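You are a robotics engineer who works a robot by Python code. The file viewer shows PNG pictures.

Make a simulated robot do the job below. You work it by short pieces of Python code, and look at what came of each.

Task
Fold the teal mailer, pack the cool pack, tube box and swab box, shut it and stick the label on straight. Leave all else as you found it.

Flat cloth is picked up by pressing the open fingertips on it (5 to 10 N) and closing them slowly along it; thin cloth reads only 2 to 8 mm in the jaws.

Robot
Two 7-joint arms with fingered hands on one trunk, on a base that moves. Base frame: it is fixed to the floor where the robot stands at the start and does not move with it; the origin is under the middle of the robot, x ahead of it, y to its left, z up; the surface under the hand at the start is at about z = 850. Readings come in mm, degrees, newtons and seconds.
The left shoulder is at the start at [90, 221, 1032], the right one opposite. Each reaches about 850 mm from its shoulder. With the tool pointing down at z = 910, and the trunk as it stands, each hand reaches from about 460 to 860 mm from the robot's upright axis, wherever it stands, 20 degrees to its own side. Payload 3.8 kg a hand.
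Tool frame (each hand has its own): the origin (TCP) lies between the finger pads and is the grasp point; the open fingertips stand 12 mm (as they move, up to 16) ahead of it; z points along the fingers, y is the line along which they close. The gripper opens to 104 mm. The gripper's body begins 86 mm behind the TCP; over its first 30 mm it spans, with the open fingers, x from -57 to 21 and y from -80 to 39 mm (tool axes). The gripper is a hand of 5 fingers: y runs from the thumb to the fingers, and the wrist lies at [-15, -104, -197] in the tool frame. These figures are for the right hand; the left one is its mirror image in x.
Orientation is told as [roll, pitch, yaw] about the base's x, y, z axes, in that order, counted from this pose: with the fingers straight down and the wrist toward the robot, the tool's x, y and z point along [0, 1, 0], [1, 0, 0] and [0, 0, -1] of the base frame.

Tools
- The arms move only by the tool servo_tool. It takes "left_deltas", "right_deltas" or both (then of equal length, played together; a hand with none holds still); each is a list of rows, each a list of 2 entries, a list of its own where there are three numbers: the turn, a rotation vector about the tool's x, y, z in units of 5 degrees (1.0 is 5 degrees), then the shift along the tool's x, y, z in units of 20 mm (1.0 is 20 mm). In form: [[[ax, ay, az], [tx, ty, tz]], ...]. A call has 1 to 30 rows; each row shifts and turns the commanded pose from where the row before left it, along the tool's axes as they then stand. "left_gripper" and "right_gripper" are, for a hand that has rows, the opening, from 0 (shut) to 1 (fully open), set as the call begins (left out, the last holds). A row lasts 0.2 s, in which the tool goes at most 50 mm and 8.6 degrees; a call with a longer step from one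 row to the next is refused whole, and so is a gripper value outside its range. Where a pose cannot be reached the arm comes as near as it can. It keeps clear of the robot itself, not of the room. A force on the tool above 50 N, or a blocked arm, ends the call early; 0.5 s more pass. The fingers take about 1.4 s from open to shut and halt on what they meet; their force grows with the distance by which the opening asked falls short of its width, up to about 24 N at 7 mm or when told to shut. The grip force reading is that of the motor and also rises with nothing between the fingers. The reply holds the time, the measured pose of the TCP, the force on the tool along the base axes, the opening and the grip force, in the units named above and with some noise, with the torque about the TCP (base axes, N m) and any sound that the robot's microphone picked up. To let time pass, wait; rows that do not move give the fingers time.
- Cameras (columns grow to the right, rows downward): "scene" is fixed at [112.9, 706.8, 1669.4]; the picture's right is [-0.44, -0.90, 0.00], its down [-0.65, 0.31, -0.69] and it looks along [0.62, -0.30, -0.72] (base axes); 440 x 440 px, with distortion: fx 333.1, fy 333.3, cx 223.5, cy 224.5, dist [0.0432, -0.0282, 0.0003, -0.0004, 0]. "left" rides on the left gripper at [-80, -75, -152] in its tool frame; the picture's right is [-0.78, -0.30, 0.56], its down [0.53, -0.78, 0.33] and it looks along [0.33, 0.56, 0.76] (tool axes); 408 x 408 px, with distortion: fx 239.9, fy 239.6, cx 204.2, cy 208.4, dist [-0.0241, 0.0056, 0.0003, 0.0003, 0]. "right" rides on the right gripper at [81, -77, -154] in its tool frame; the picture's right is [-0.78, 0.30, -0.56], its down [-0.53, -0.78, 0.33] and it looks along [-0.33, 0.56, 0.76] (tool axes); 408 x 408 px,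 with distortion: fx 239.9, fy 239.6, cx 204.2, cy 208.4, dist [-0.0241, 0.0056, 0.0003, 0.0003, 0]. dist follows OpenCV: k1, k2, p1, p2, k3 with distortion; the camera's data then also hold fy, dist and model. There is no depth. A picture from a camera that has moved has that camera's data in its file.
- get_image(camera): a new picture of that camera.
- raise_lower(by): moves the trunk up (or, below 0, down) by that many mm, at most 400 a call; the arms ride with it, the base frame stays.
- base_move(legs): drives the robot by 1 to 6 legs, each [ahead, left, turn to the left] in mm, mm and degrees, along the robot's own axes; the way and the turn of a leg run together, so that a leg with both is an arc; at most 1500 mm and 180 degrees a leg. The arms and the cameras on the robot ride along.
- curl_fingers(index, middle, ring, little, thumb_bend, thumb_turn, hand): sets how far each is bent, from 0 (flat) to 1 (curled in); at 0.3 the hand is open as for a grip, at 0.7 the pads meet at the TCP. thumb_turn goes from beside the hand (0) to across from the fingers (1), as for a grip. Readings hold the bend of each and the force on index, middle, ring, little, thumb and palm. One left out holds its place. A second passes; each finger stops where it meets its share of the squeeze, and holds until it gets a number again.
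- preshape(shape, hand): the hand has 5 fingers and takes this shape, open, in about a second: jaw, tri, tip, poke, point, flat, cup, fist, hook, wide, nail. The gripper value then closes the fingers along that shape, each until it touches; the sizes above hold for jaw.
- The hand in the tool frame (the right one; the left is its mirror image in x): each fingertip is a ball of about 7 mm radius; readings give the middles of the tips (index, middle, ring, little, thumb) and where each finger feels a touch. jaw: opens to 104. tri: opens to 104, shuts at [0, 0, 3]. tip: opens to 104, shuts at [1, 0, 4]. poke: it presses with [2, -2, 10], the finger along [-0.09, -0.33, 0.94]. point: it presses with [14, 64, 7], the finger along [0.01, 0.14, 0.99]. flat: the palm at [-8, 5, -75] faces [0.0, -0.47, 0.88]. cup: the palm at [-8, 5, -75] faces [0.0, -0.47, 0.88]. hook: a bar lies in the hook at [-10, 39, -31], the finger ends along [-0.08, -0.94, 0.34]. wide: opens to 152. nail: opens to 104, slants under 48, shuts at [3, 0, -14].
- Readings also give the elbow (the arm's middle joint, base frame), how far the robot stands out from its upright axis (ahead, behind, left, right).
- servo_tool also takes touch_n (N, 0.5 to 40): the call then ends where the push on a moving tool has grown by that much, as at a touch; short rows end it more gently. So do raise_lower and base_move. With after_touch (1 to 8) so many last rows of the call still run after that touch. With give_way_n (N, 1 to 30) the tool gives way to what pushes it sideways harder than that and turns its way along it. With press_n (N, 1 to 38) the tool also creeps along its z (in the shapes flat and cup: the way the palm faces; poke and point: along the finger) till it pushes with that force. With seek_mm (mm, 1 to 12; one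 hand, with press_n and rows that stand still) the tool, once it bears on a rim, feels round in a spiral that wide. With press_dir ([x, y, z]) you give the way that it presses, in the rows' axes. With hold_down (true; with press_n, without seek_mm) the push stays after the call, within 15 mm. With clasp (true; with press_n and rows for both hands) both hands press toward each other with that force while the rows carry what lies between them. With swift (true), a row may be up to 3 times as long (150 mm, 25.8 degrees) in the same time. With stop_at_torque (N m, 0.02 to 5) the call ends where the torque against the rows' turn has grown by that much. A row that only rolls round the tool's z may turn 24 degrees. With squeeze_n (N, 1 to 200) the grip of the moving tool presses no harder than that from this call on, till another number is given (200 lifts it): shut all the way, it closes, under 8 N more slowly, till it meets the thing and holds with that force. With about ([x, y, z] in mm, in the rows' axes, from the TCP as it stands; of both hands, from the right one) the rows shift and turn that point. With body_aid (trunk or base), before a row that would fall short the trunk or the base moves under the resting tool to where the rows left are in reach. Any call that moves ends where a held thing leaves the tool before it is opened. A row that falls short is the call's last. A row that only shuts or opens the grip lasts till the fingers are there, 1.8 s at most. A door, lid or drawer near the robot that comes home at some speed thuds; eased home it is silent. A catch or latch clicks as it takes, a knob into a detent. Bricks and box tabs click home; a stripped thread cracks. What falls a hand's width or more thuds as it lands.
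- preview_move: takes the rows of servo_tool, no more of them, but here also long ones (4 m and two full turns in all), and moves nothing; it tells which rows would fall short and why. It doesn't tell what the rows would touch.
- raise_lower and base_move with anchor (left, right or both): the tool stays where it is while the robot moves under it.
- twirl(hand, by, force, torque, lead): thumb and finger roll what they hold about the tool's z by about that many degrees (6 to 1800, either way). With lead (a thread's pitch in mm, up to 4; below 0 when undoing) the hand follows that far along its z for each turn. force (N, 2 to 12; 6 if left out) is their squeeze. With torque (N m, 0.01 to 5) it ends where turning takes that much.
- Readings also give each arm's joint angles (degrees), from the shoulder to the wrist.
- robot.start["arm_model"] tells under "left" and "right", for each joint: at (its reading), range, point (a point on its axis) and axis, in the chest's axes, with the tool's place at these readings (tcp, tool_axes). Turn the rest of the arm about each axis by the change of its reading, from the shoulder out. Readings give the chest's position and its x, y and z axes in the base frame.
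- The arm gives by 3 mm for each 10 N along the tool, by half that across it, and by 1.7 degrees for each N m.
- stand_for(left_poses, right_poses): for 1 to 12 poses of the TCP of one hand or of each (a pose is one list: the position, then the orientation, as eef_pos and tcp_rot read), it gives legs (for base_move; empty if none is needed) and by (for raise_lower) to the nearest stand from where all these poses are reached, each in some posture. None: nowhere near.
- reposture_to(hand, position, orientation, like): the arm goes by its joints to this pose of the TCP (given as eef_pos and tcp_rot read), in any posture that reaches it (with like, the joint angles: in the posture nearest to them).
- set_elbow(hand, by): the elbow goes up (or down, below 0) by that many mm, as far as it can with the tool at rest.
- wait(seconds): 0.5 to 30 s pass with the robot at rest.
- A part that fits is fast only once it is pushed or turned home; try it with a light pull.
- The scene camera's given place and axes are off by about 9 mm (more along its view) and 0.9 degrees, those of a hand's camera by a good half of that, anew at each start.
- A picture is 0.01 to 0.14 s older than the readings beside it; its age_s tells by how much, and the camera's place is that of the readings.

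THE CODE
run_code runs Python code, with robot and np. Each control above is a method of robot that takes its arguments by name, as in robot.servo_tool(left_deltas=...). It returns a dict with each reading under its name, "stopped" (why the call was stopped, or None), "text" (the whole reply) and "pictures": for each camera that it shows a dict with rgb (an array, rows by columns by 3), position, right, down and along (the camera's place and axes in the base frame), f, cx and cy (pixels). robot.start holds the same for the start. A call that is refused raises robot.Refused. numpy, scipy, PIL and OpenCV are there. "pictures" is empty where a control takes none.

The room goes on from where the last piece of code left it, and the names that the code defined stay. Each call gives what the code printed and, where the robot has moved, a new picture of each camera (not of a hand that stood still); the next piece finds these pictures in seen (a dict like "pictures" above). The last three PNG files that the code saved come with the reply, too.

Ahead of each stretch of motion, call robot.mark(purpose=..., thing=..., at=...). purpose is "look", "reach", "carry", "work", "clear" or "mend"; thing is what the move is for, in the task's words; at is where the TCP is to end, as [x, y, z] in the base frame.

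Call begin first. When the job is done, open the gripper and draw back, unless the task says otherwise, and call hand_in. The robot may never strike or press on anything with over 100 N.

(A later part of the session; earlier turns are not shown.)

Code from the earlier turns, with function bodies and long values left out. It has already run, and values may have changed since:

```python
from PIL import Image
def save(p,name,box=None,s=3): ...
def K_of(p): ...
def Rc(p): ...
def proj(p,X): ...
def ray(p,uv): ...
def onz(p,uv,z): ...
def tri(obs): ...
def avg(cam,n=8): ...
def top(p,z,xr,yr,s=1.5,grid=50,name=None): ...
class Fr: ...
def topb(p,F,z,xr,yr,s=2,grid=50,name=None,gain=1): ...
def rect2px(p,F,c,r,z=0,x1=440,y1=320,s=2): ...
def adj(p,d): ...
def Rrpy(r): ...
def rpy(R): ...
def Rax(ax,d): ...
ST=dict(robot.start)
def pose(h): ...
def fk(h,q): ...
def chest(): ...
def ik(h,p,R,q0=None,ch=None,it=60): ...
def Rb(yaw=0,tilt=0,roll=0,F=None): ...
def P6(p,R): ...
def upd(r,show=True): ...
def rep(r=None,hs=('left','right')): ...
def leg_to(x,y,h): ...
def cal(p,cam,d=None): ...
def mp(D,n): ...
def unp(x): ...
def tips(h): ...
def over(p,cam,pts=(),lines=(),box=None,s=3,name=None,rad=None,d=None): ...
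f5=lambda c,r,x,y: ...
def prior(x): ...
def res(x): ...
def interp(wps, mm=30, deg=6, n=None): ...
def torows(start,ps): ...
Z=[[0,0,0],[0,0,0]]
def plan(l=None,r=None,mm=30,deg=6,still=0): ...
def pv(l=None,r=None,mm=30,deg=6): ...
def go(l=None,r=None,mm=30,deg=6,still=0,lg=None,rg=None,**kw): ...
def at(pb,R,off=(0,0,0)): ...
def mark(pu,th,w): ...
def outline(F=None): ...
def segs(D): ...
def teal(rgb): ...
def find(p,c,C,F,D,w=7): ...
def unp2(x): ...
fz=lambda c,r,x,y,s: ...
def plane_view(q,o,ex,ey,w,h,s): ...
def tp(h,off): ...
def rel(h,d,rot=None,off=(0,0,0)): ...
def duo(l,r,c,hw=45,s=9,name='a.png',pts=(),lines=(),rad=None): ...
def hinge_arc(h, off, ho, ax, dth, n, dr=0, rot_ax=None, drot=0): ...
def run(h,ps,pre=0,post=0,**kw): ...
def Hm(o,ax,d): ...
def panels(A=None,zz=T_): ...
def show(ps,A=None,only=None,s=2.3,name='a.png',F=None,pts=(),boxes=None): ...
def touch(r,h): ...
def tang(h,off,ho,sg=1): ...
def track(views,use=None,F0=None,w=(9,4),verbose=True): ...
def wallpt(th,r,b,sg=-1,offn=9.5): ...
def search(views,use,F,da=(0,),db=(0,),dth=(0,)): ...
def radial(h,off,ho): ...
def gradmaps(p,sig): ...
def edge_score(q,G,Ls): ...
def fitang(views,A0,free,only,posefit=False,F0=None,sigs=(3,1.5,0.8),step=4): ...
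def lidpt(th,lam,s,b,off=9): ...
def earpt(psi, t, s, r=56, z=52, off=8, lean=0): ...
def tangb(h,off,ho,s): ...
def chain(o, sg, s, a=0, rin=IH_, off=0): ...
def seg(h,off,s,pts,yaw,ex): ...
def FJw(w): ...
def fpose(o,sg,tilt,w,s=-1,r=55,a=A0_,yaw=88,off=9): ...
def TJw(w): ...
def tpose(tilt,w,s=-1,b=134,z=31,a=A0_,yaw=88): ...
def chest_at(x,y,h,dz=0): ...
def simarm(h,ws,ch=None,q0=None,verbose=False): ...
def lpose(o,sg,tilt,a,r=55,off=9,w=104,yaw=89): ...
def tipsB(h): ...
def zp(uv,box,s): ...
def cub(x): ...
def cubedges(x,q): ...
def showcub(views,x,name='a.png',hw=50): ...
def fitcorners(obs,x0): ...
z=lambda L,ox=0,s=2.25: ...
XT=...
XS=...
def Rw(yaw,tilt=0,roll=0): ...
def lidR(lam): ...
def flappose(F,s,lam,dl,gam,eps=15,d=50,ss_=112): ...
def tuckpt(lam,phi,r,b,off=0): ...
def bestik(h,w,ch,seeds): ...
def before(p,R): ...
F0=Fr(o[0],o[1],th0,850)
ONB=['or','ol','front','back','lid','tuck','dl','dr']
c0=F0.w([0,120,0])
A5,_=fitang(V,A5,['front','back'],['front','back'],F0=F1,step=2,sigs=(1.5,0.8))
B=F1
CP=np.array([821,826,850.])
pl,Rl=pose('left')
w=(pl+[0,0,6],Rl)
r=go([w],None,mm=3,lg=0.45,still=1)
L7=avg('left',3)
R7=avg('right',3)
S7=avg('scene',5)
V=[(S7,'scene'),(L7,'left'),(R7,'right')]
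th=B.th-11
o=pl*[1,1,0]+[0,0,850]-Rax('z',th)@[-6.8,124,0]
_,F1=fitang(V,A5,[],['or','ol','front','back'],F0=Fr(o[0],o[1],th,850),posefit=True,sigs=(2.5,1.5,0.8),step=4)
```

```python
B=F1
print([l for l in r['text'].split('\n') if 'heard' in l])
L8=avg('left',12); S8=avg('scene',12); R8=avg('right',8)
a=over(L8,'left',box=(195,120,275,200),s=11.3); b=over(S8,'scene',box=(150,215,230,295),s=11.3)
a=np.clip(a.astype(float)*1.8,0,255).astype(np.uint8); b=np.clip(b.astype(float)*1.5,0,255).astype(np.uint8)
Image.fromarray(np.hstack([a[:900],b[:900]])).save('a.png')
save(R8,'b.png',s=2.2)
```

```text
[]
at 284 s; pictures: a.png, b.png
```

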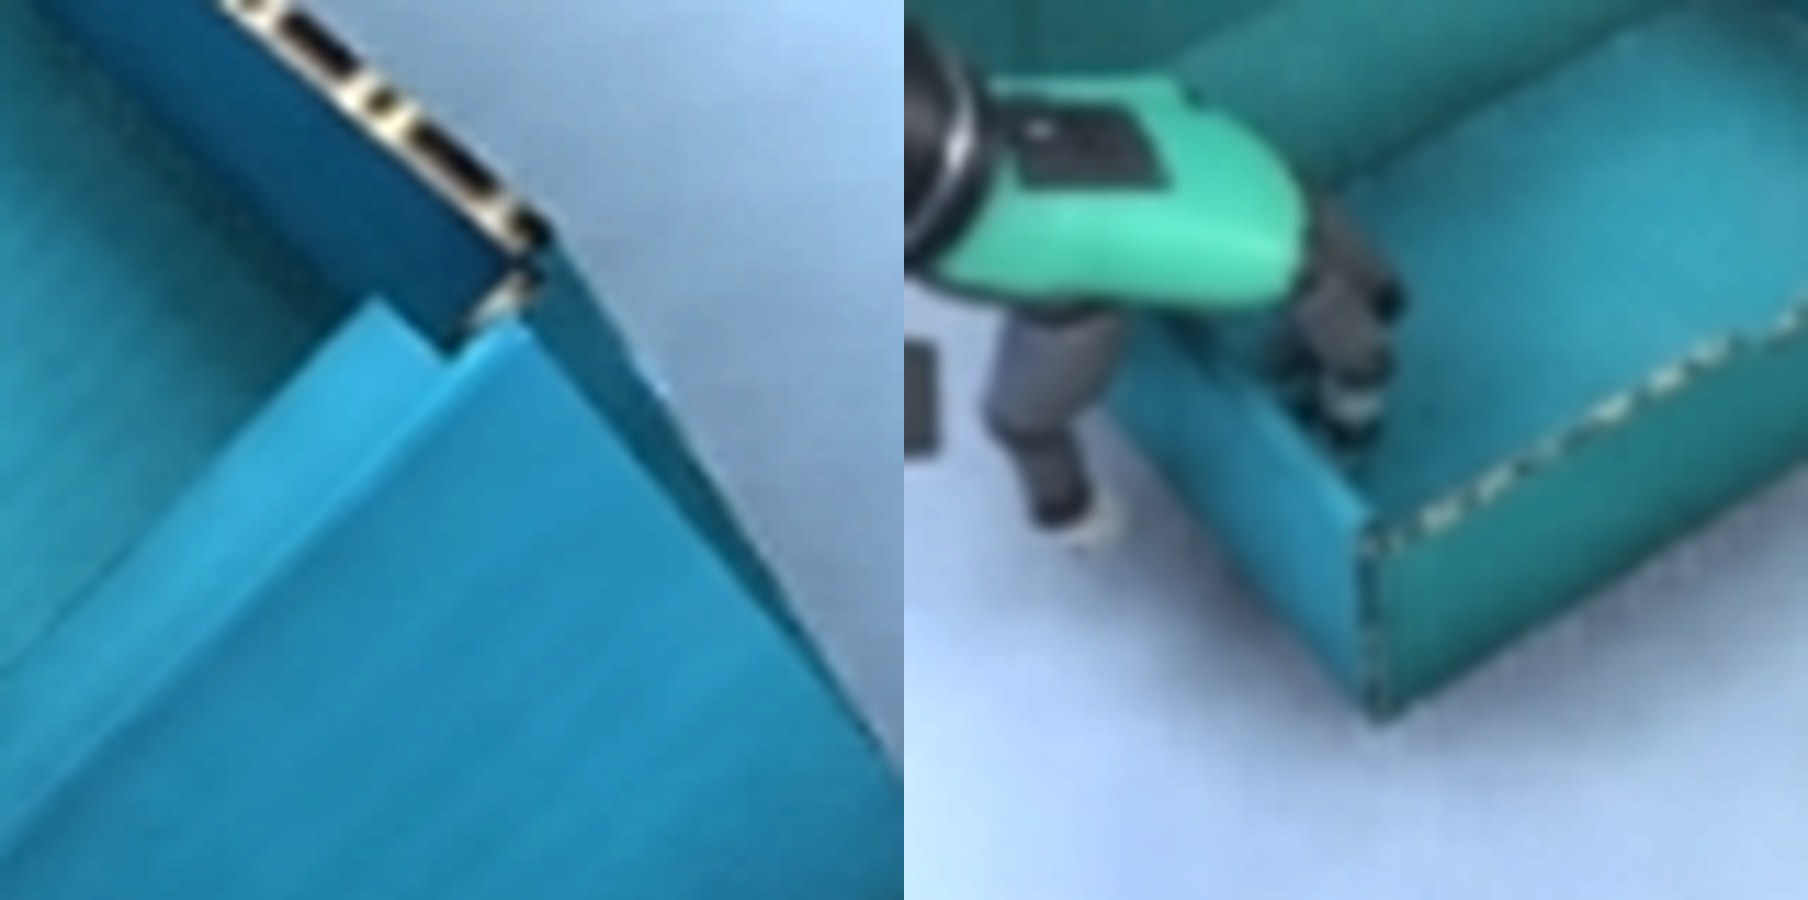

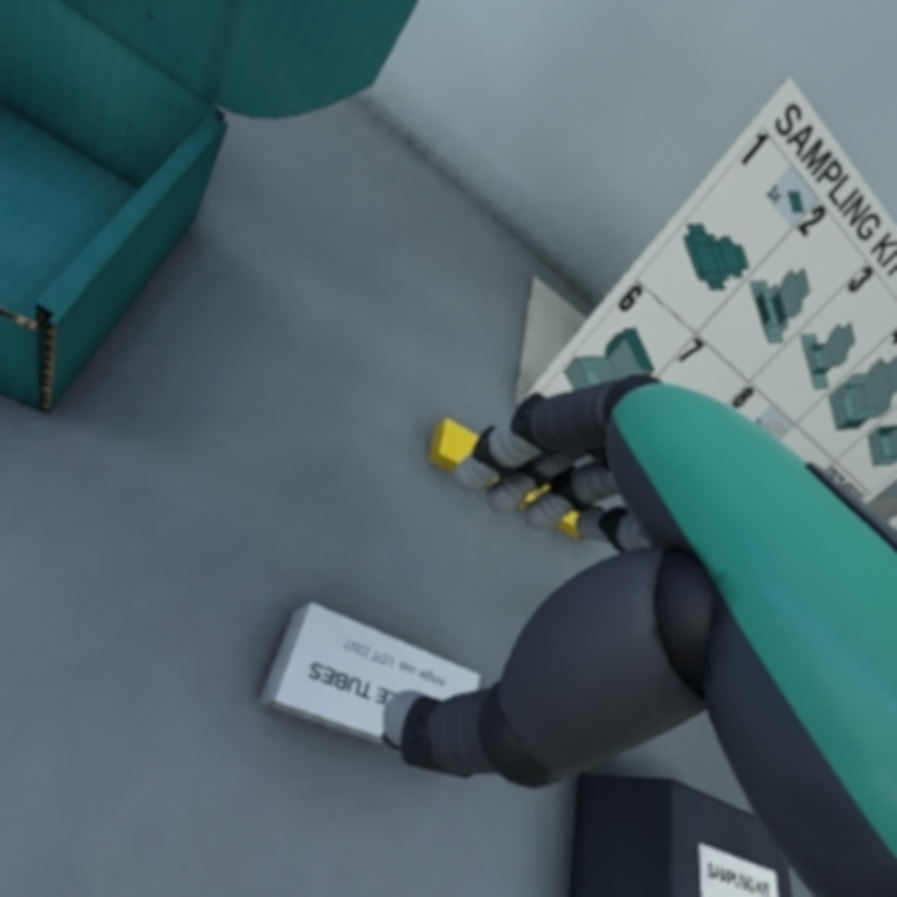

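```python
FT=np.array(ST['left_fingertips'][1],float)*[0,1,1]; print(FT); rep()
w=[at([-8,124,70],Rb(-95,0)),at([-10,128,100],Rb(-91,0)),at([-10,120,95],Rb(-90,0),FT)]
mark('work','teal mailer',at([-10,120,87],Rb(-90,0),FT))
r=go(w,None,mm=22)
r=go([at([-10,120,78],Rb(-90,0),FT)],None,mm=2.5,touch_n=11); print(touch(r,'left')); tipsB('left')
```

```text
[ 0.  29.4  4.1]
l t284.4 B [ -8.9 123.9  29.5] rpy [  -0.2   -1.3 -102.3] F [-0.6  0.1 -0.3] w 46.6 ff [0.0, 0.1, 0.1, 0.0, 0.0, 0.0] elb z 1026.1
r t284.4 B [-149.  -281.1  142. ] rpy [-0.1 -3.9 -8.3] F [ 0.4 -0.2  0.8] w 71.6 ff [0.0, 0.0, 0.0, 0.0, 0.1, 0.0] elb z 1313.0
  | left joints allow a turn about the tool's z of: [120.0, -120.0]
l t286.0 B [-10.8 151.8  99.3] rpy [  0.2   0.1 -90.3] F [-0.7 -0.3  0.8] w 46.9 ff [0.0, 0.0, 0.1, 0.0, 0.0, 0.0] elb z 1040.9
r t286.0 B [-148.9 -281.2  141.9] rpy [-0.1 -3.9 -8.3] F [0.3 1.  0.2] w 71.6 ff [0.0, 0.0, 0.0, 0.0, 0.0, 0.0] elb z 1313.0
  err left [-0.8  2.4  0.2] 0.3
STOPPED: stopped in row 7 (left hand): the force on the tool changed by as much as was asked; the commanded pose now lies on the row's line, as far along as the tool got
  | left joints allow a turn about the tool's z of: [120.0, -120.0]
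  | heard: click, click
  | stopped in row 7 (left hand): the force on the tool changed by as much as was asked; the commanded pose now lies on the row's line, as far along as the tool got
l t288.0 B [ -9.4 146.1  92.1] rpy [  0.2  -0.7 -89.8] F [0.6 1.4 4.5] w 46.2 ff [0.0, 5.3, 0.1, 0.0, 0.1, 0.0] elb z 1039.1
r t288.0 B [-149.6 -280.9  142.2] rpy [-0.1 -4.  -8.1] F [0.4 0.4 0.1] w 71.6 ff [0.1, 0.0, 0.0, 0.0, 0.0, 0.1] elb z 1313.0
  err left [ 0.6 -3.3 10. ] 0.8
['left_touch: [-, [8.3, 27.9, 12.2], -, -, -]']
[[-15.5, 115.9, 88.9], [1.2, 116.7, 89.2], [17.8, 114.9, 91.5], [33.5, 113.4, 105.0], [-9.8, 177.3, 88.6]] [0.52, 0.53, 0.52, 0.52, 0.5, 1.0]
at 288 s; pictures: scene, left
```

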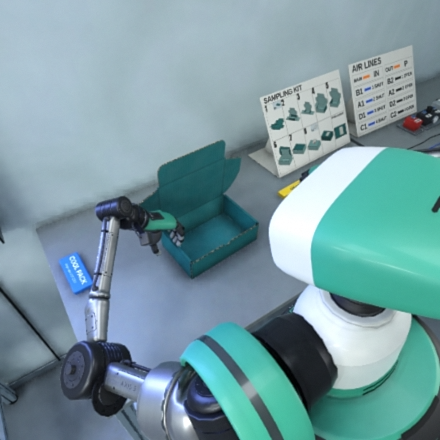

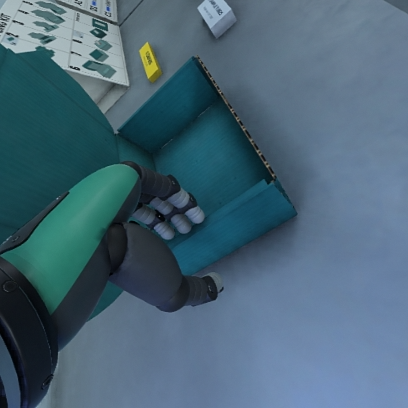

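```python
Rc_=Rw(-79,0,15); pg=CP+Rax('z',11)@[-6,0,13]
w=[rel('left',[0,8,14]),at([-5,262,115],Rb(-91,0,4)),(pg+[-30,-10,75],Rw(-79,0,12)),(pg+[-8,0,48],Rc_)]
t=robot.preview_move(**plan(w,None))['text']; print(t)
if 'every row' in t:
    mark('reach','cool pack',(pg,None))
    r=go(w,None,mm=30,lg=0.8)
    L8=avg('left',5); S8=avg('scene',4)
    XC=np.array([821,826,11,141,54,14.])
    showcub([(L8,'left'),(S8,'scene')],XC,'a.png',hw=110)
```

```text
every row is in reach
left fingertips at the last pose, as now bent (base frame): [[807.0, 797.0, 906.0], [823.0, 801.0, 910.0], [837.0, 802.0, 918.0], [850.0, 802.0, 934.0], [800.0, 858.0, 909.0]]
  | left joints allow a turn about the tool's z of: [10.0, -230.0]
l t290.8 B [123.  381.7  61.3] rpy [ 14.6   0.9 -92.1] F [-0.   0.8  0.1] w 82.4 ff [0.0, 0.2, 0.1, 0.0, 0.1, 0.0] elb z 1090.4
r t290.8 B [-149.3 -281.   142.2] rpy [-0.1 -4.  -8.2] F [ 0.1  0.2 -0.1] w 71.6 ff [0.0, 0.1, 0.0, 0.1, 0.1, 0.0] elb z 1313.0
  err left [-0.6  2.3  0.3] 1.0
at 291 s; pictures: scene, left, a.png
```

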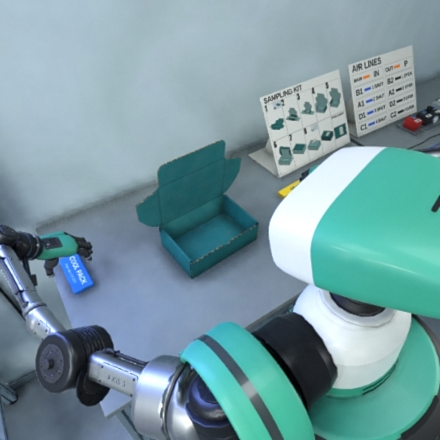

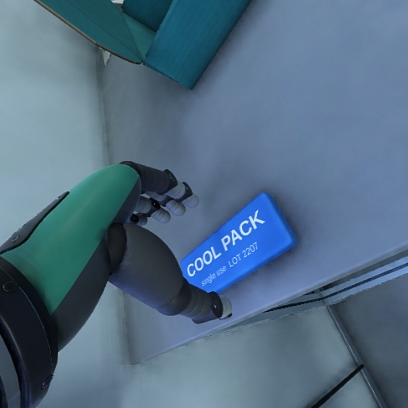

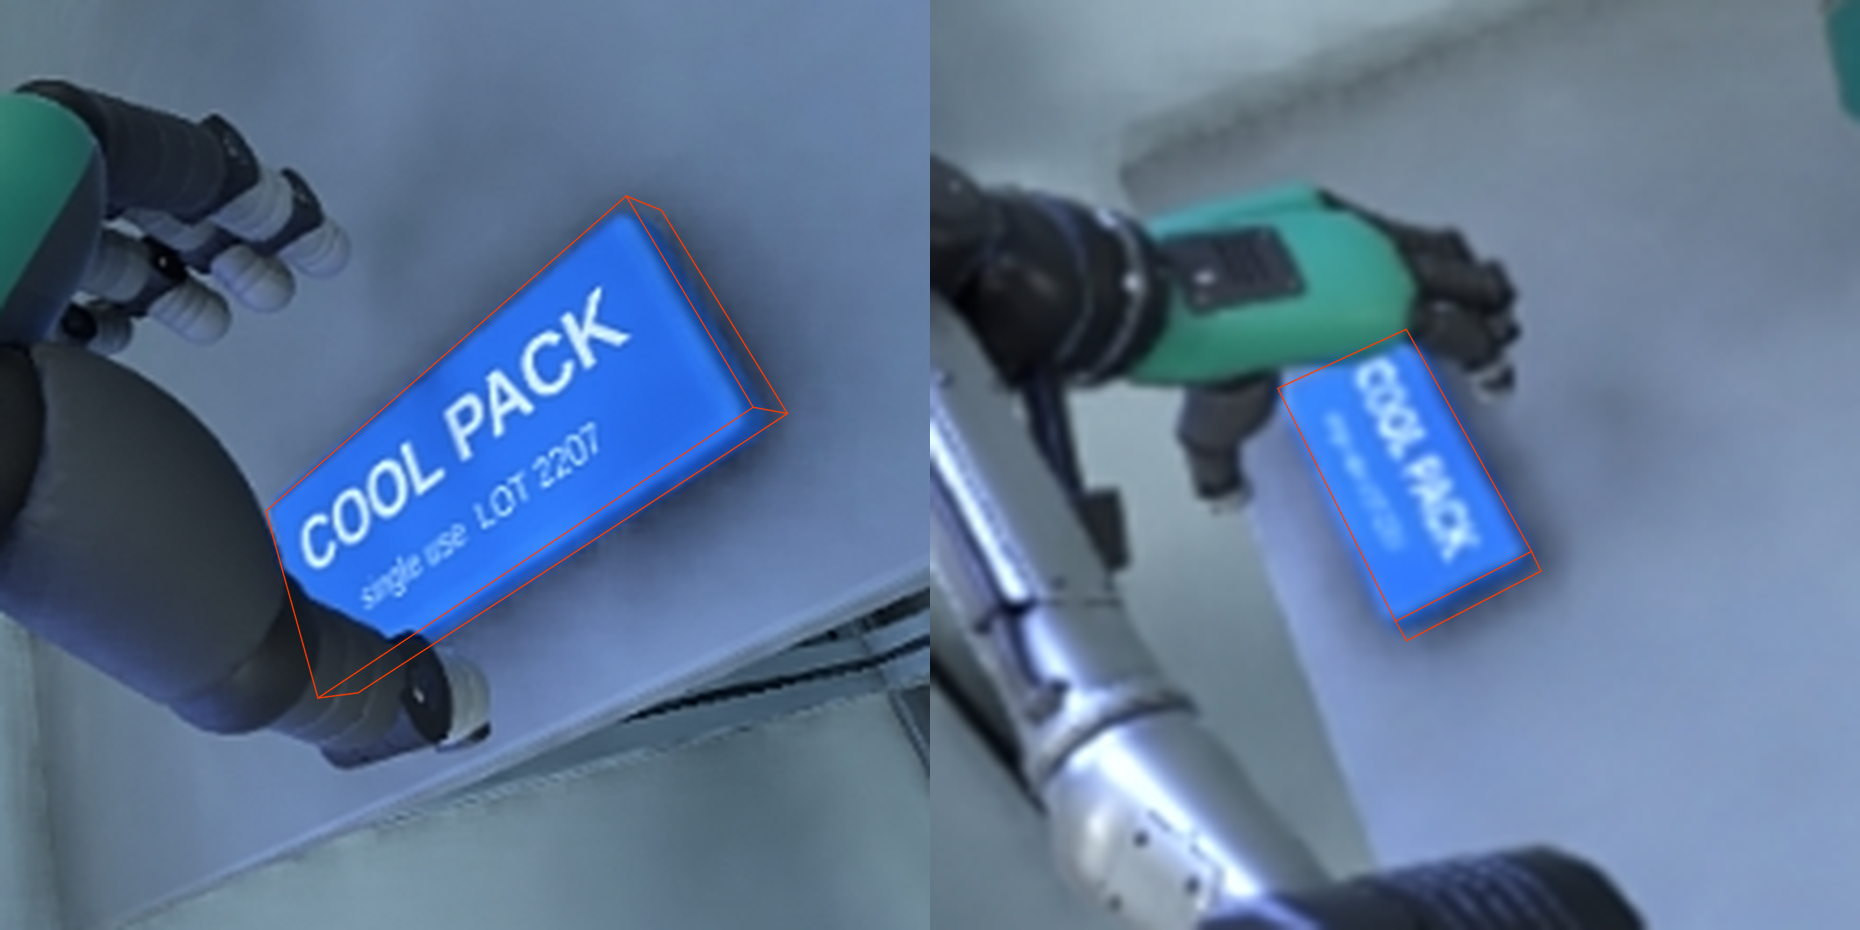

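```python
CP=np.array([822,827.3,850.]); Rc_=Rw(-80,0,13.5); pg=CP+Rax('z',10)@[-8,0,13]
w=[(pg+[-1,0,14],Rc_)]
r=go(w,None,mm=18,lg=0.68)
r=go([(pg+[0,0,-5],Rc_)],None,mm=2.5,touch_n=3); print(touch(r,'left'),np.round(tips('left'),1).tolist(),ST['left_eef_pos'])
r=upd(robot.servo_tool(left_deltas=torows(pose('left'),[rel('left',[0,0,0.7])])+[Z]*4,left_gripper=0.0,squeeze_n=15)); print(touch(r,'left'),np.round(tips('left'),1).tolist(),ST['left_eef_pos'])
```

```text
| left joints allow a turn about the tool's z of: [0.0, -220.0]
l t291.7 B [130.3 378.7  26.9] rpy [ 13.5  -0.1 -92.8] F [-0.2 -0.7 -0.1] w 70.2 ff [0.0, 0.0, 0.0, 0.0, 0.1, 0.1] elb z 1096.8
r t291.7 B [-147.9 -281.7  142.4] rpy [-0.1 -3.8 -8.2] F [ 0.6  0.4 -1.2] w 71.6 ff [0.1, 0.0, 0.1, 0.0, 0.0, 0.0] elb z 1313.0
  err left [ 0.5 -0.3 -0.1] 0.1
STOPPED: stopped in row 8 (left hand): the force on the tool changed by as much as was asked; the commanded pose now lies on the row's line, as far along as the tool got
  | left joints allow a turn about the tool's z of: [0.0, -220.0]
  | stopped in row 8 (left hand): the force on the tool changed by as much as was asked; the commanded pose now lies on the row's line, as far along as the tool got
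l t294.0 B [130.5 378.5  12.5] rpy [ 13.6  -0.2 -92.7] F [0.8 0.5 1.4] w 69.5 ff [1.1, 0.0, 0.0, 0.0, 0.1, 0.0] elb z 1098.6
r t294.0 B [-148.4 -281.6  142.5] rpy [-0.1 -3.8 -8.3] F [-0.6  0.1  0.3] w 71.6 ff [0.0, 0.0, 0.0, 0.1, 0.0, 0.0] elb z 1313.0
  err left [-0.2 -0.3  4.5] 0.3
['left_touch: [[-10.0, 45.8, 10.9], -, -, -, -]'] [[817.2, 783.9, 857.2], [832.9, 785.2, 861.3], [848.2, 787.8, 868.9], [860.2, 789.4, 886.3], [806.9, 868.0, 859.0]] [814.0, 825.6, 862.5]
  | left_mean force: [0.11, -0.35, 1.31]
  | right_mean force: [0.14, 0.11, 0.03]
  | left joints allow a turn about the tool's z of: [0.0, -220.0]
l t296.4 B [129.6 379.4  13.6] rpy [ 13.7  -0.2 -92.7] F [ 1.1 -1.   0.9] w 50.2 ff [9.0, 4.4, 1.9, 0.1, 13.7, 0.0] elb z 1094.7
r t296.4 B [-148.4 -281.6  142.6] rpy [-0.1 -3.9 -8.2] F [-0.   0.4  0.6] w 71.6 ff [0.1, 0.1, 0.0, 0.0, 0.0, 0.0] elb z 1313.0
['left_touch: [[-6.5, 29.0, 4.2], [11.4, 27.9, 3.6], [26.4, 28.0, 5.0], -, [-1.4, -28.2, 2.9]]'] [[814.8, 792.4, 858.5], [829.5, 796.2, 862.7], [845.4, 799.9, 870.9], [855.4, 804.6, 885.7], [807.5, 858.4, 860.3]] [812.9, 826.3, 863.6]
at 296 s; pictures: scene, left
```

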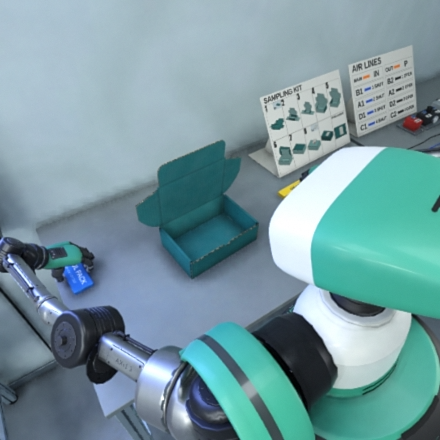

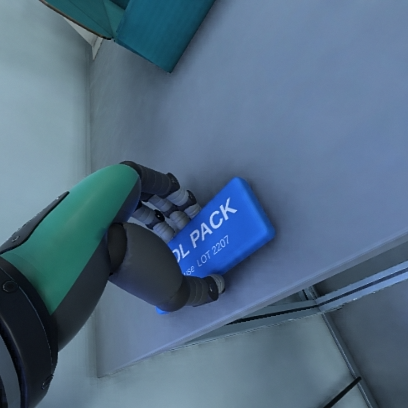

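```python
w=[rel('left',[-3,0,22]),at([85,362,75],Rb(-88,0,13.5)),at([5,315,108],Rb(-70,0,13.5)),at([-65,200,120],Rb(-40,0,13.5)),at([-60,70,120],Rb(-12,0,13.5)),at([-22,-6,112],Rb(0,0,13.5))]
t=robot.preview_move(**plan(w,None,mm=30,deg=7))['text']; print(t)
if 'every row' in t:
    mark('carry','cool pack',at([0,-8,17],Rb(0)))
    r=go(w,None,mm=30,deg=7); print(touch(r,'left'),ST['left_joint angles'])
    L8=avg('left',5); S8=avg('scene',4); R8=avg('right',2)
    show([(S8,'scene'),(L8,'left')],A5,name='b.png',boxes=[(110,130,310,330),(0,0,408,408)],only=ONB)
```

```text
every row is in reach
left fingertips at the last pose, as now bent (base frame): [[783.0, 419.0, 956.0], [780.0, 435.0, 960.0], [775.0, 450.0, 968.0], [770.0, 460.0, 983.0], [718.0, 409.0, 958.0]]
  | left joints allow a turn about the tool's z of: [130.0, -50.0]
l t300.9 B [-22.   -5.9 111.2] rpy [13.7  0.1 -0.4] F [ 0.1 -0.4 -1.1] w 49.2 ff [8.3, 4.6, 1.3, 0.1, 13.4, 0.0] elb z 1072.2
r t300.9 B [-148.2 -281.7  142.4] rpy [-0.1 -3.8 -8.1] F [-0.4 -0.4  0. ] w 71.6 ff [0.0, 0.0, 0.0, 0.0, 0.1, 0.0] elb z 1313.0
  err left [ 0.   0.1 -0.8] 0.4
['left_touch: [[-6.4, 28.8, 4.0], [11.5, 28.4, 4.0], [27.0, 27.8, 6.8], -, [-0.8, -27.6, 2.8]]'] [72.9, -1.0, -69.3, 84.8, 22.7, -107.5, 62.0]
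at 301 s; pictures: scene, left, b.png
```

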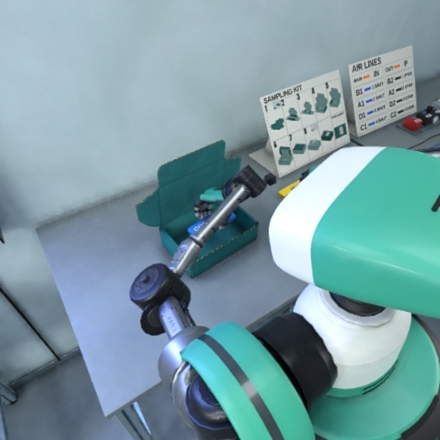

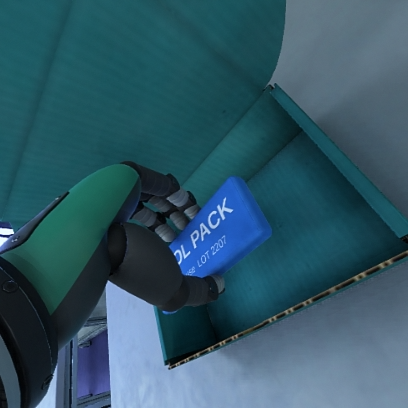

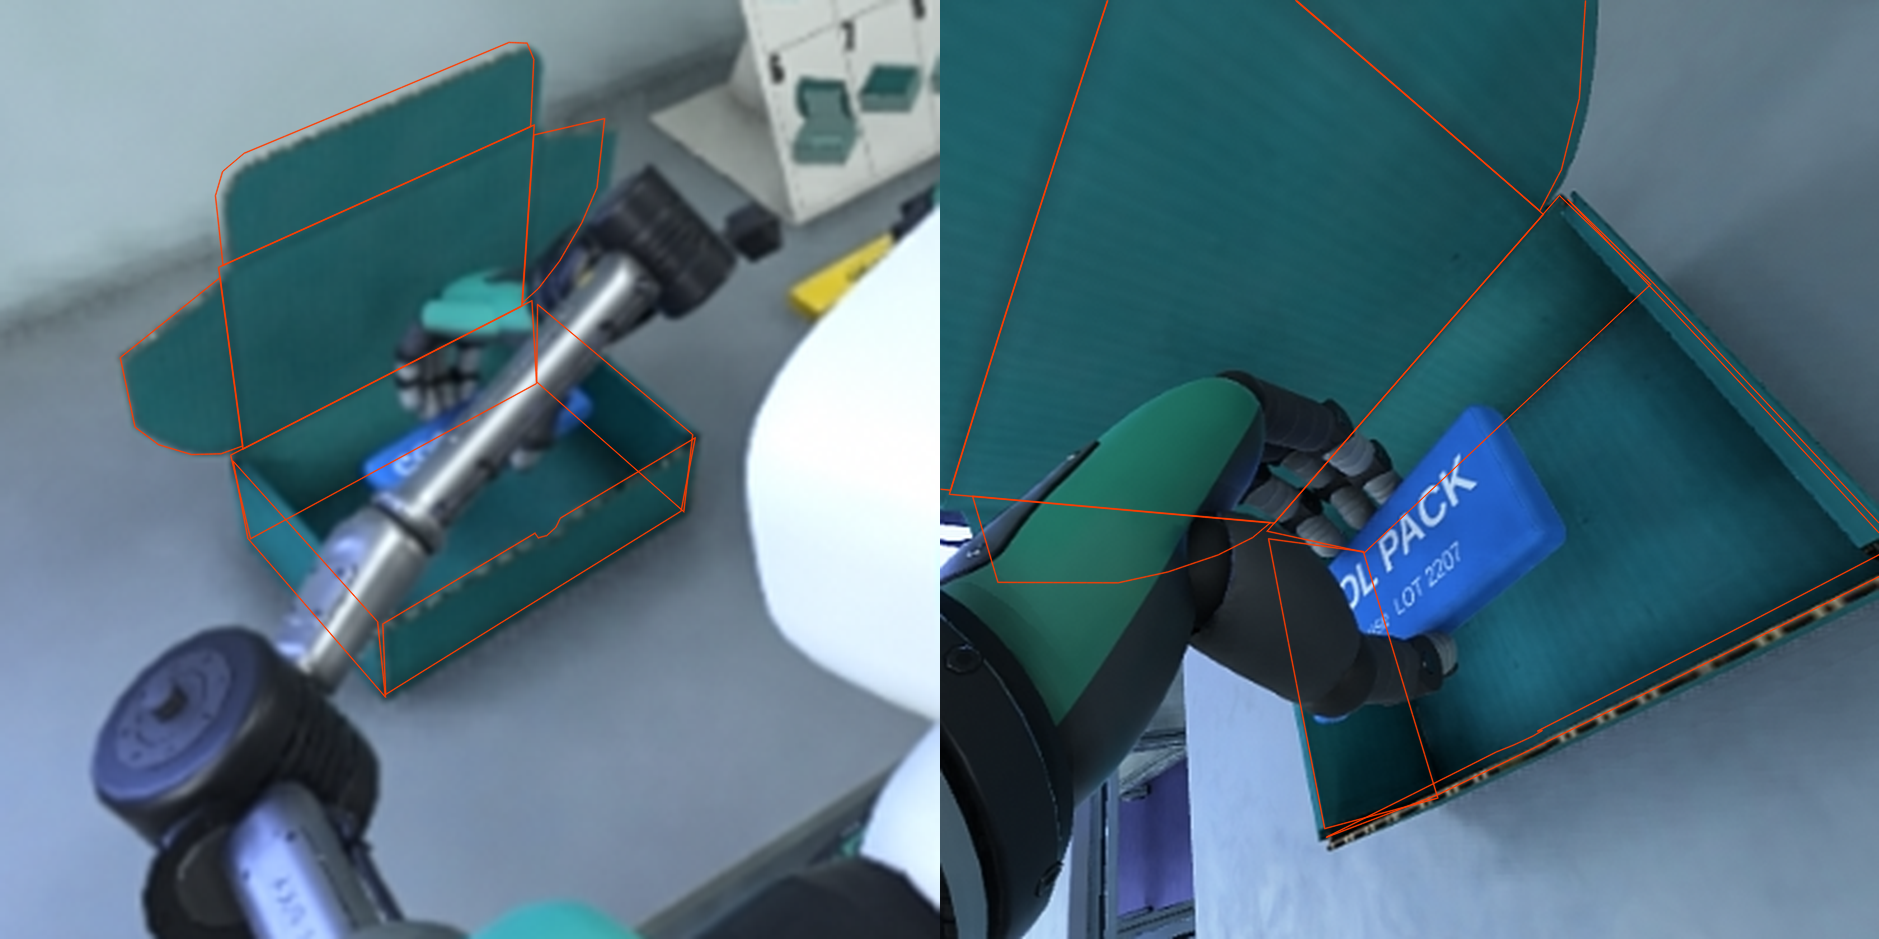

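```python
q=cal(L8,'left'); sc=940/408
P_=[B.l(onz(q,zp((u-940,v),(0,0),sc),850+109)) for u,v in ((1483,403),(1566,535),(1318,722),(1335,553))]
print(np.round(P_,1))
d=P_[2]-P_[1]; e=P_[3]-P_[0]; print(np.degrees(np.arctan2(d[1],d[0]))-90,np.degrees(np.arctan2(e[1],e[0]))-90)
V=[(S8,'scene'),(L8,'left'),(R8,'right')]
_,F1=fitang(V,A5,[],['or','ol','front','back'],F0=B,posefit=True,sigs=(1.5,0.8),step=3)
```

```text
[[  9.1 -63.7 109. ]
 [-48.2 -67.  109. ]
 [-50.5  67.3 109. ]
 [  7.5  30.4 109. ]]
1.0096646203253954 0.9342767377172407
{} [ 2.  -2.2  0. ] -0.01
at 301 s; pictures: none, as the robot has not moved
```

```python
B=F1
Rp=Rb(-1,0,13.5)
w=[at([-6,-7,70],Rp),at([0,-7,26],Rp)]
r=go(w,None,mm=22)
r=go([at([0,-7,11],Rp)],None,mm=2.5,touch_n=3.5); print(touch(r,'left')); tipsB('left')
mark('clear','cool pack',at([-20,-7,110],Rp))
r=upd(robot.servo_tool(left_deltas=[Z]*2,left_gripper=0.64))
```

```text
| left joints allow a turn about the tool's z of: [110.0, -40.0]
l t302.4 B [-0.8 -7.1 26.5] rpy [13.6 -0.1 -0.9] F [-0.3 -0.3 -0.7] w 49.1 ff [8.0, 4.8, 1.6, 0.0, 14.0, 0.0] elb z 1045.5
r t302.4 B [-150.1 -279.3  142.6] rpy [-0.1 -3.8 -8. ] F [-0.5  0.1  0.1] w 71.6 ff [0.1, 0.0, 0.0, 0.1, 0.0, 0.1] elb z 1313.0
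  err left [-0.8 -0.1  0.5] 0.2
STOPPED: stopped in row 6 (left hand): the force on the tool changed by as much as was asked; the commanded pose now lies on the row's line, as far along as the tool got
  | left joints allow a turn about the tool's z of: [110.0, -40.0]
  | stopped in row 6 (left hand): the force on the tool changed by as much as was asked; the commanded pose now lies on the row's line, as far along as the tool got
l t304.1 B [ 0.3 -7.6 18.6] rpy [13.7 -0.2 -0.7] F [0.3 1.  1.4] w 48.9 ff [8.3, 4.7, 7.2, 0.0, 14.7, 0.1] elb z 1043.6
r t304.1 B [-150.3 -279.3  142.5] rpy [-0.1 -3.8 -7.9] F [-0.5 -0.9 -0.6] w 71.6 ff [0.0, 0.0, 0.0, 0.0, 0.0, 0.1] elb z 1313.8
  err left [ 0.3 -0.6  7.6] 0.4
['left_touch: [[-6.1, 28.3, 4.1], [10.7, 27.5, 4.0], [29.0, 27.9, 6.4], -, [-0.4, -28.7, 3.5]]']
[[34.0, -12.2, 13.5], [33.1, 2.9, 17.7], [28.5, 19.6, 26.0], [29.7, 30.0, 40.7], [-33.8, -6.6, 15.6]] [0.5, 0.5, 0.54, 0.55, 0.53, 1.0]
  | left_mean force: [0.02, -0.01, 0.43]
  | right_mean force: [0.12, 0.25, 0.13]
  | left joints allow a turn about the tool's z of: [110.0, -40.0]
l t305.4 B [-0.4 -8.7 17.8] rpy [13.5  0.  -0.9] F [ 0.4 -0.5  0.9] w 66.7 ff [0.0, 0.0, 0.0, 0.0, 0.0, 0.1] elb z 1045.4
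r t305.4 B [-150.3 -279.5  142.5] rpy [-0.1 -3.8 -8. ] F [0.4 0.4 1.1] w 71.6 ff [0.0, 0.0, 0.0, 0.1, 0.1, 0.1] elb z 1313.8
at 305 s; pictures: scene, left
```

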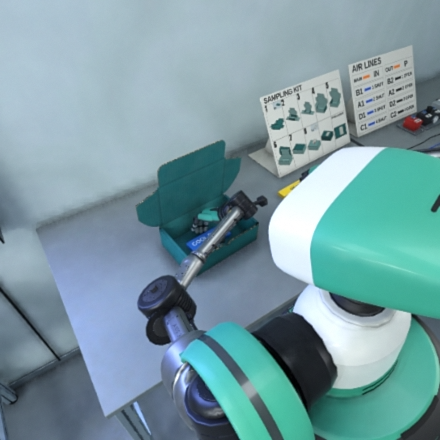

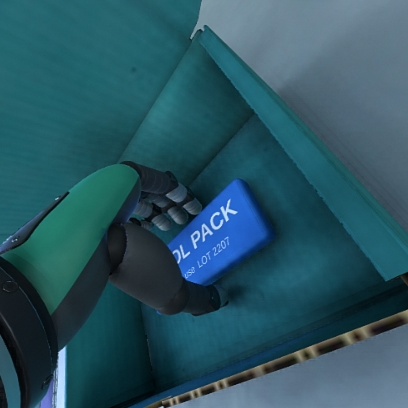

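```python
pf,Rf=flappose(B,1,8,0,10)
wlw=(pf-Rf[:,2]*85,Rf)
wl=[at([-6,-7,65],Rp),at([-24,-2,114],Rb(0,0,10)),at([-70,100,155],Rb(3,0,-20)),at([-45,220,190],Rb(8,0,-55)),wlw]
pT=np.array([754.3,46,864.]); RT=Rw(1.5)
wr=[(pT+[-25,25,90],Rw(3,2)),(pT+[0,0,42],RT)]
t=robot.preview_move(**plan(wl,wr,mm=30,deg=7))['text']; print(t)
print(simarm('left',wl),simarm('right',wr+[(pT,RT)],verbose=True))
```

```text
every row is in reach
left fingertips at the last pose, as now bent (base frame): [[808.0, 688.0, 1068.0], [808.0, 693.0, 1052.0], [808.0, 701.0, 1037.0], [805.0, 717.0, 1025.0], [733.0, 659.0, 1052.0]]
right fingertips at the last pose, as now bent (base frame): [[797.0, 54.0, 902.0], [797.0, 37.0, 902.0], [799.0, 21.0, 906.0], [799.0, 6.0, 919.0], [709.0, 46.0, 903.0]]
[ 26. 115. -38. 126.  68. -32.  52.] 0.0 elb [-525. -397.  439.] wr [-234. -332.  298.]
[ 20. 105. -36. 116.  66. -34.  47.] 0.0 elb [-502. -412.  394.] wr [-208. -360.  253.]
[ 18. 100. -38. 113.  57. -33.  51.] 0.0 elb [-494. -417.  365.] wr [-208. -360.  211.]
[(0, 14, 6), (0, 8, 6), (0, 17, 4), (0, 13, 4), (0, 37, 4)] [(0, 18, 4), (0, 28, 4), (0, 30, 4)]
at 305 s; pictures: scene
```

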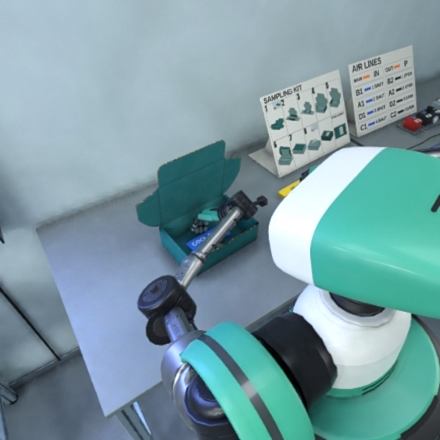

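```python
mark('reach','tube box',(pT,None))
r=go(wl,wr,mm=30,deg=7,rg=0.7); print(ST['left_joint angles'],ST['right_joint angles'])
L8=avg('left',4); S8=avg('scene',4); R8=avg('right',4)
XT2=XT.copy(); XT2[4]=49.5
showcub([(R8,'right')],XT2,'a.png',hw=110)
o=B.w([0,0,0]); XC=np.array([o[0],o[1],B.th+90,138,54,17.])
showcub([(S8,'scene'),(L8,'left')],XC,'b.png',hw=70)
```

```text
| left joints allow a turn about the tool's z of: [0.0, -170.0]
  | right joints allow a turn about the tool's z of: [140.0, -10.0]
l t309.4 B [ 53.4 246.4 208.7] rpy [-76.7  -7.9  10.1] F [ 0.6 -0.2  0.3] w 67.1 ff [0.1, 0.0, 0.0, 0.0, 0.1, 0.0] elb z 1012.7
r t309.4 B [-103.3 -365.1   55.4] rpy [ -0.1  -0.2 -11.3] F [-0.4 -0.6  0.6] w 71.6 ff [0.0, 0.1, 0.0, 0.1, 0.0, 0.0] elb z 1240.2
  err left [ 1.2  1.6 -0. ] 0.3
  err right [-0.3  1.  -0.6] 0.2
[23.7, 52.7, -16.3, 106.8, 95.4, -24.5, 38.3] [21.0, 105.0, -36.7, 116.0, 65.0, -34.3, 47.4]
at 309 s; pictures: scene, right, left, a.png, b.png
```

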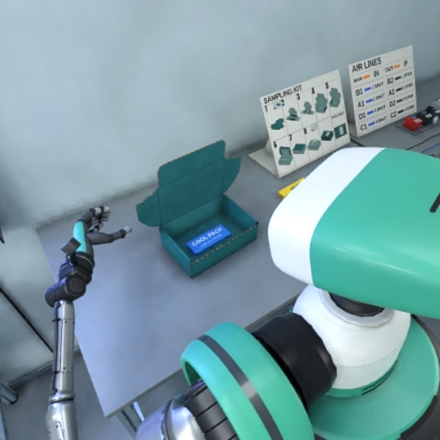

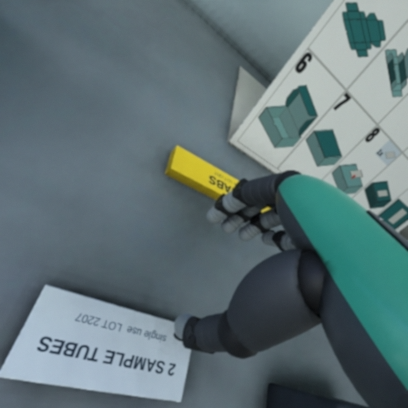

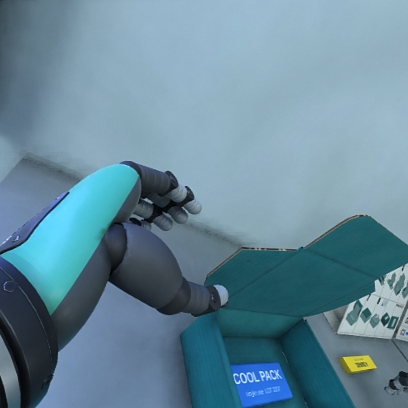

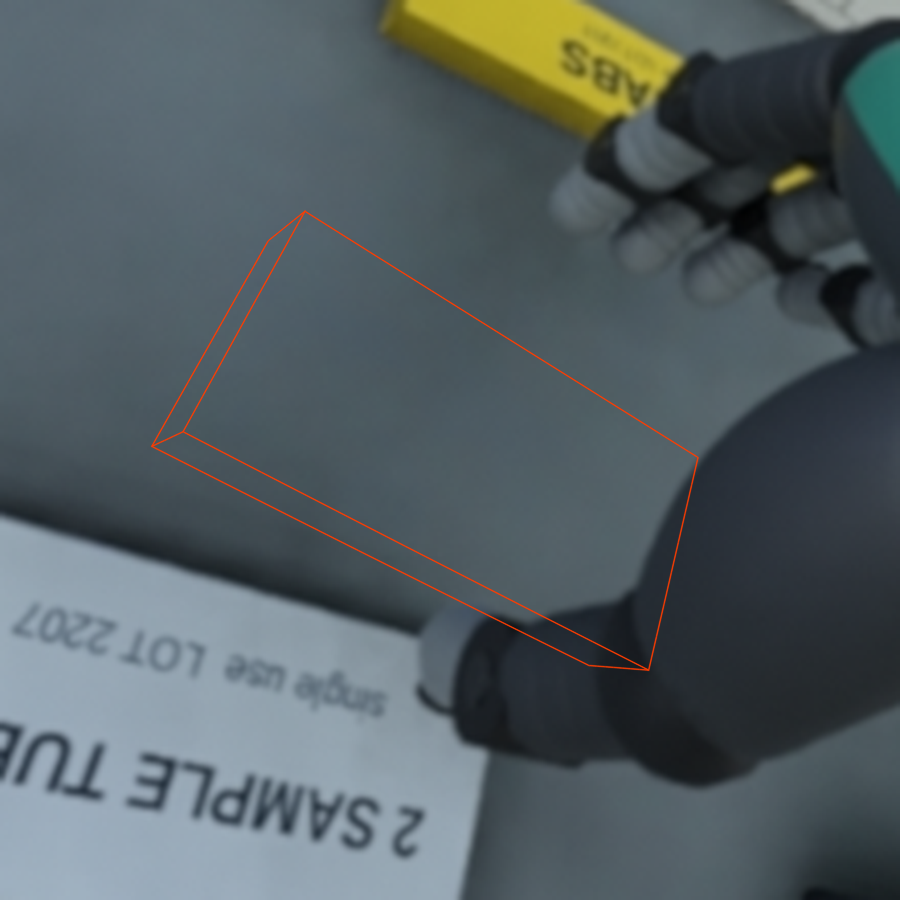

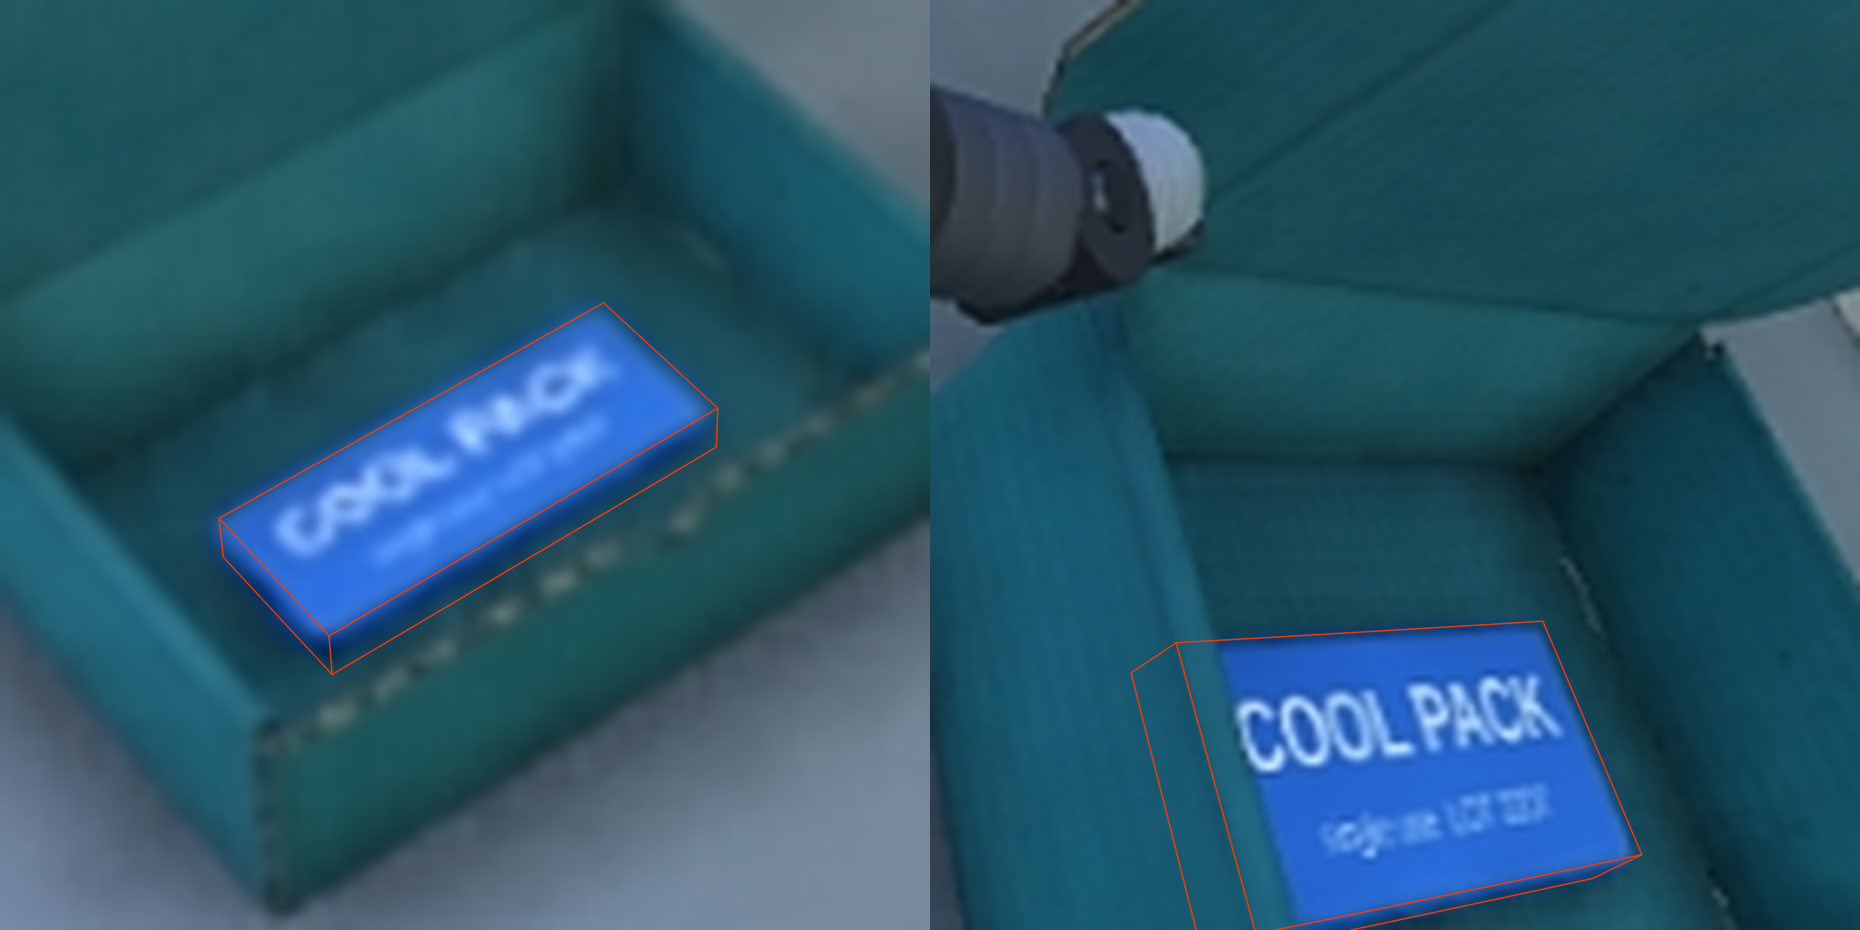

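```python
q=cal(R8,'right')
C=np.array([onz(q,uv,872) for uv in ((45,283),(193,317),(182,403),(-2,375))]); print(np.round(C,1),np.round(np.linalg.norm(np.diff(np.vstack([C,C[:1]]),axis=0),axis=1),1))
def ov(p,c,Xs,s=2.25):
    q=cal(p,c); return over(p,c,(),sum([cubedges(x,q) for x in Xs],[]),s=s*408/p['rgb'].shape[0])
Image.fromarray(np.hstack([ov(R8,'right',[XT,XS])[:915],ov(R7,'right',[XT,XS])[:915]])).save('a.png')
Image.fromarray(np.hstack([ov(L7,'left',[XT,XS])[:915],ov(L8,'left',[XT,XS])[:915]])).save('b.png')
```

```text
[[701.3 131.1 872. ]
 [725.3  24.1 872. ]
 [670.6   9.7 872. ]
 [653.9 122.7 872. ]] [109.6  56.6 114.2  48.1]
at 309 s; pictures: a.png, b.png
```

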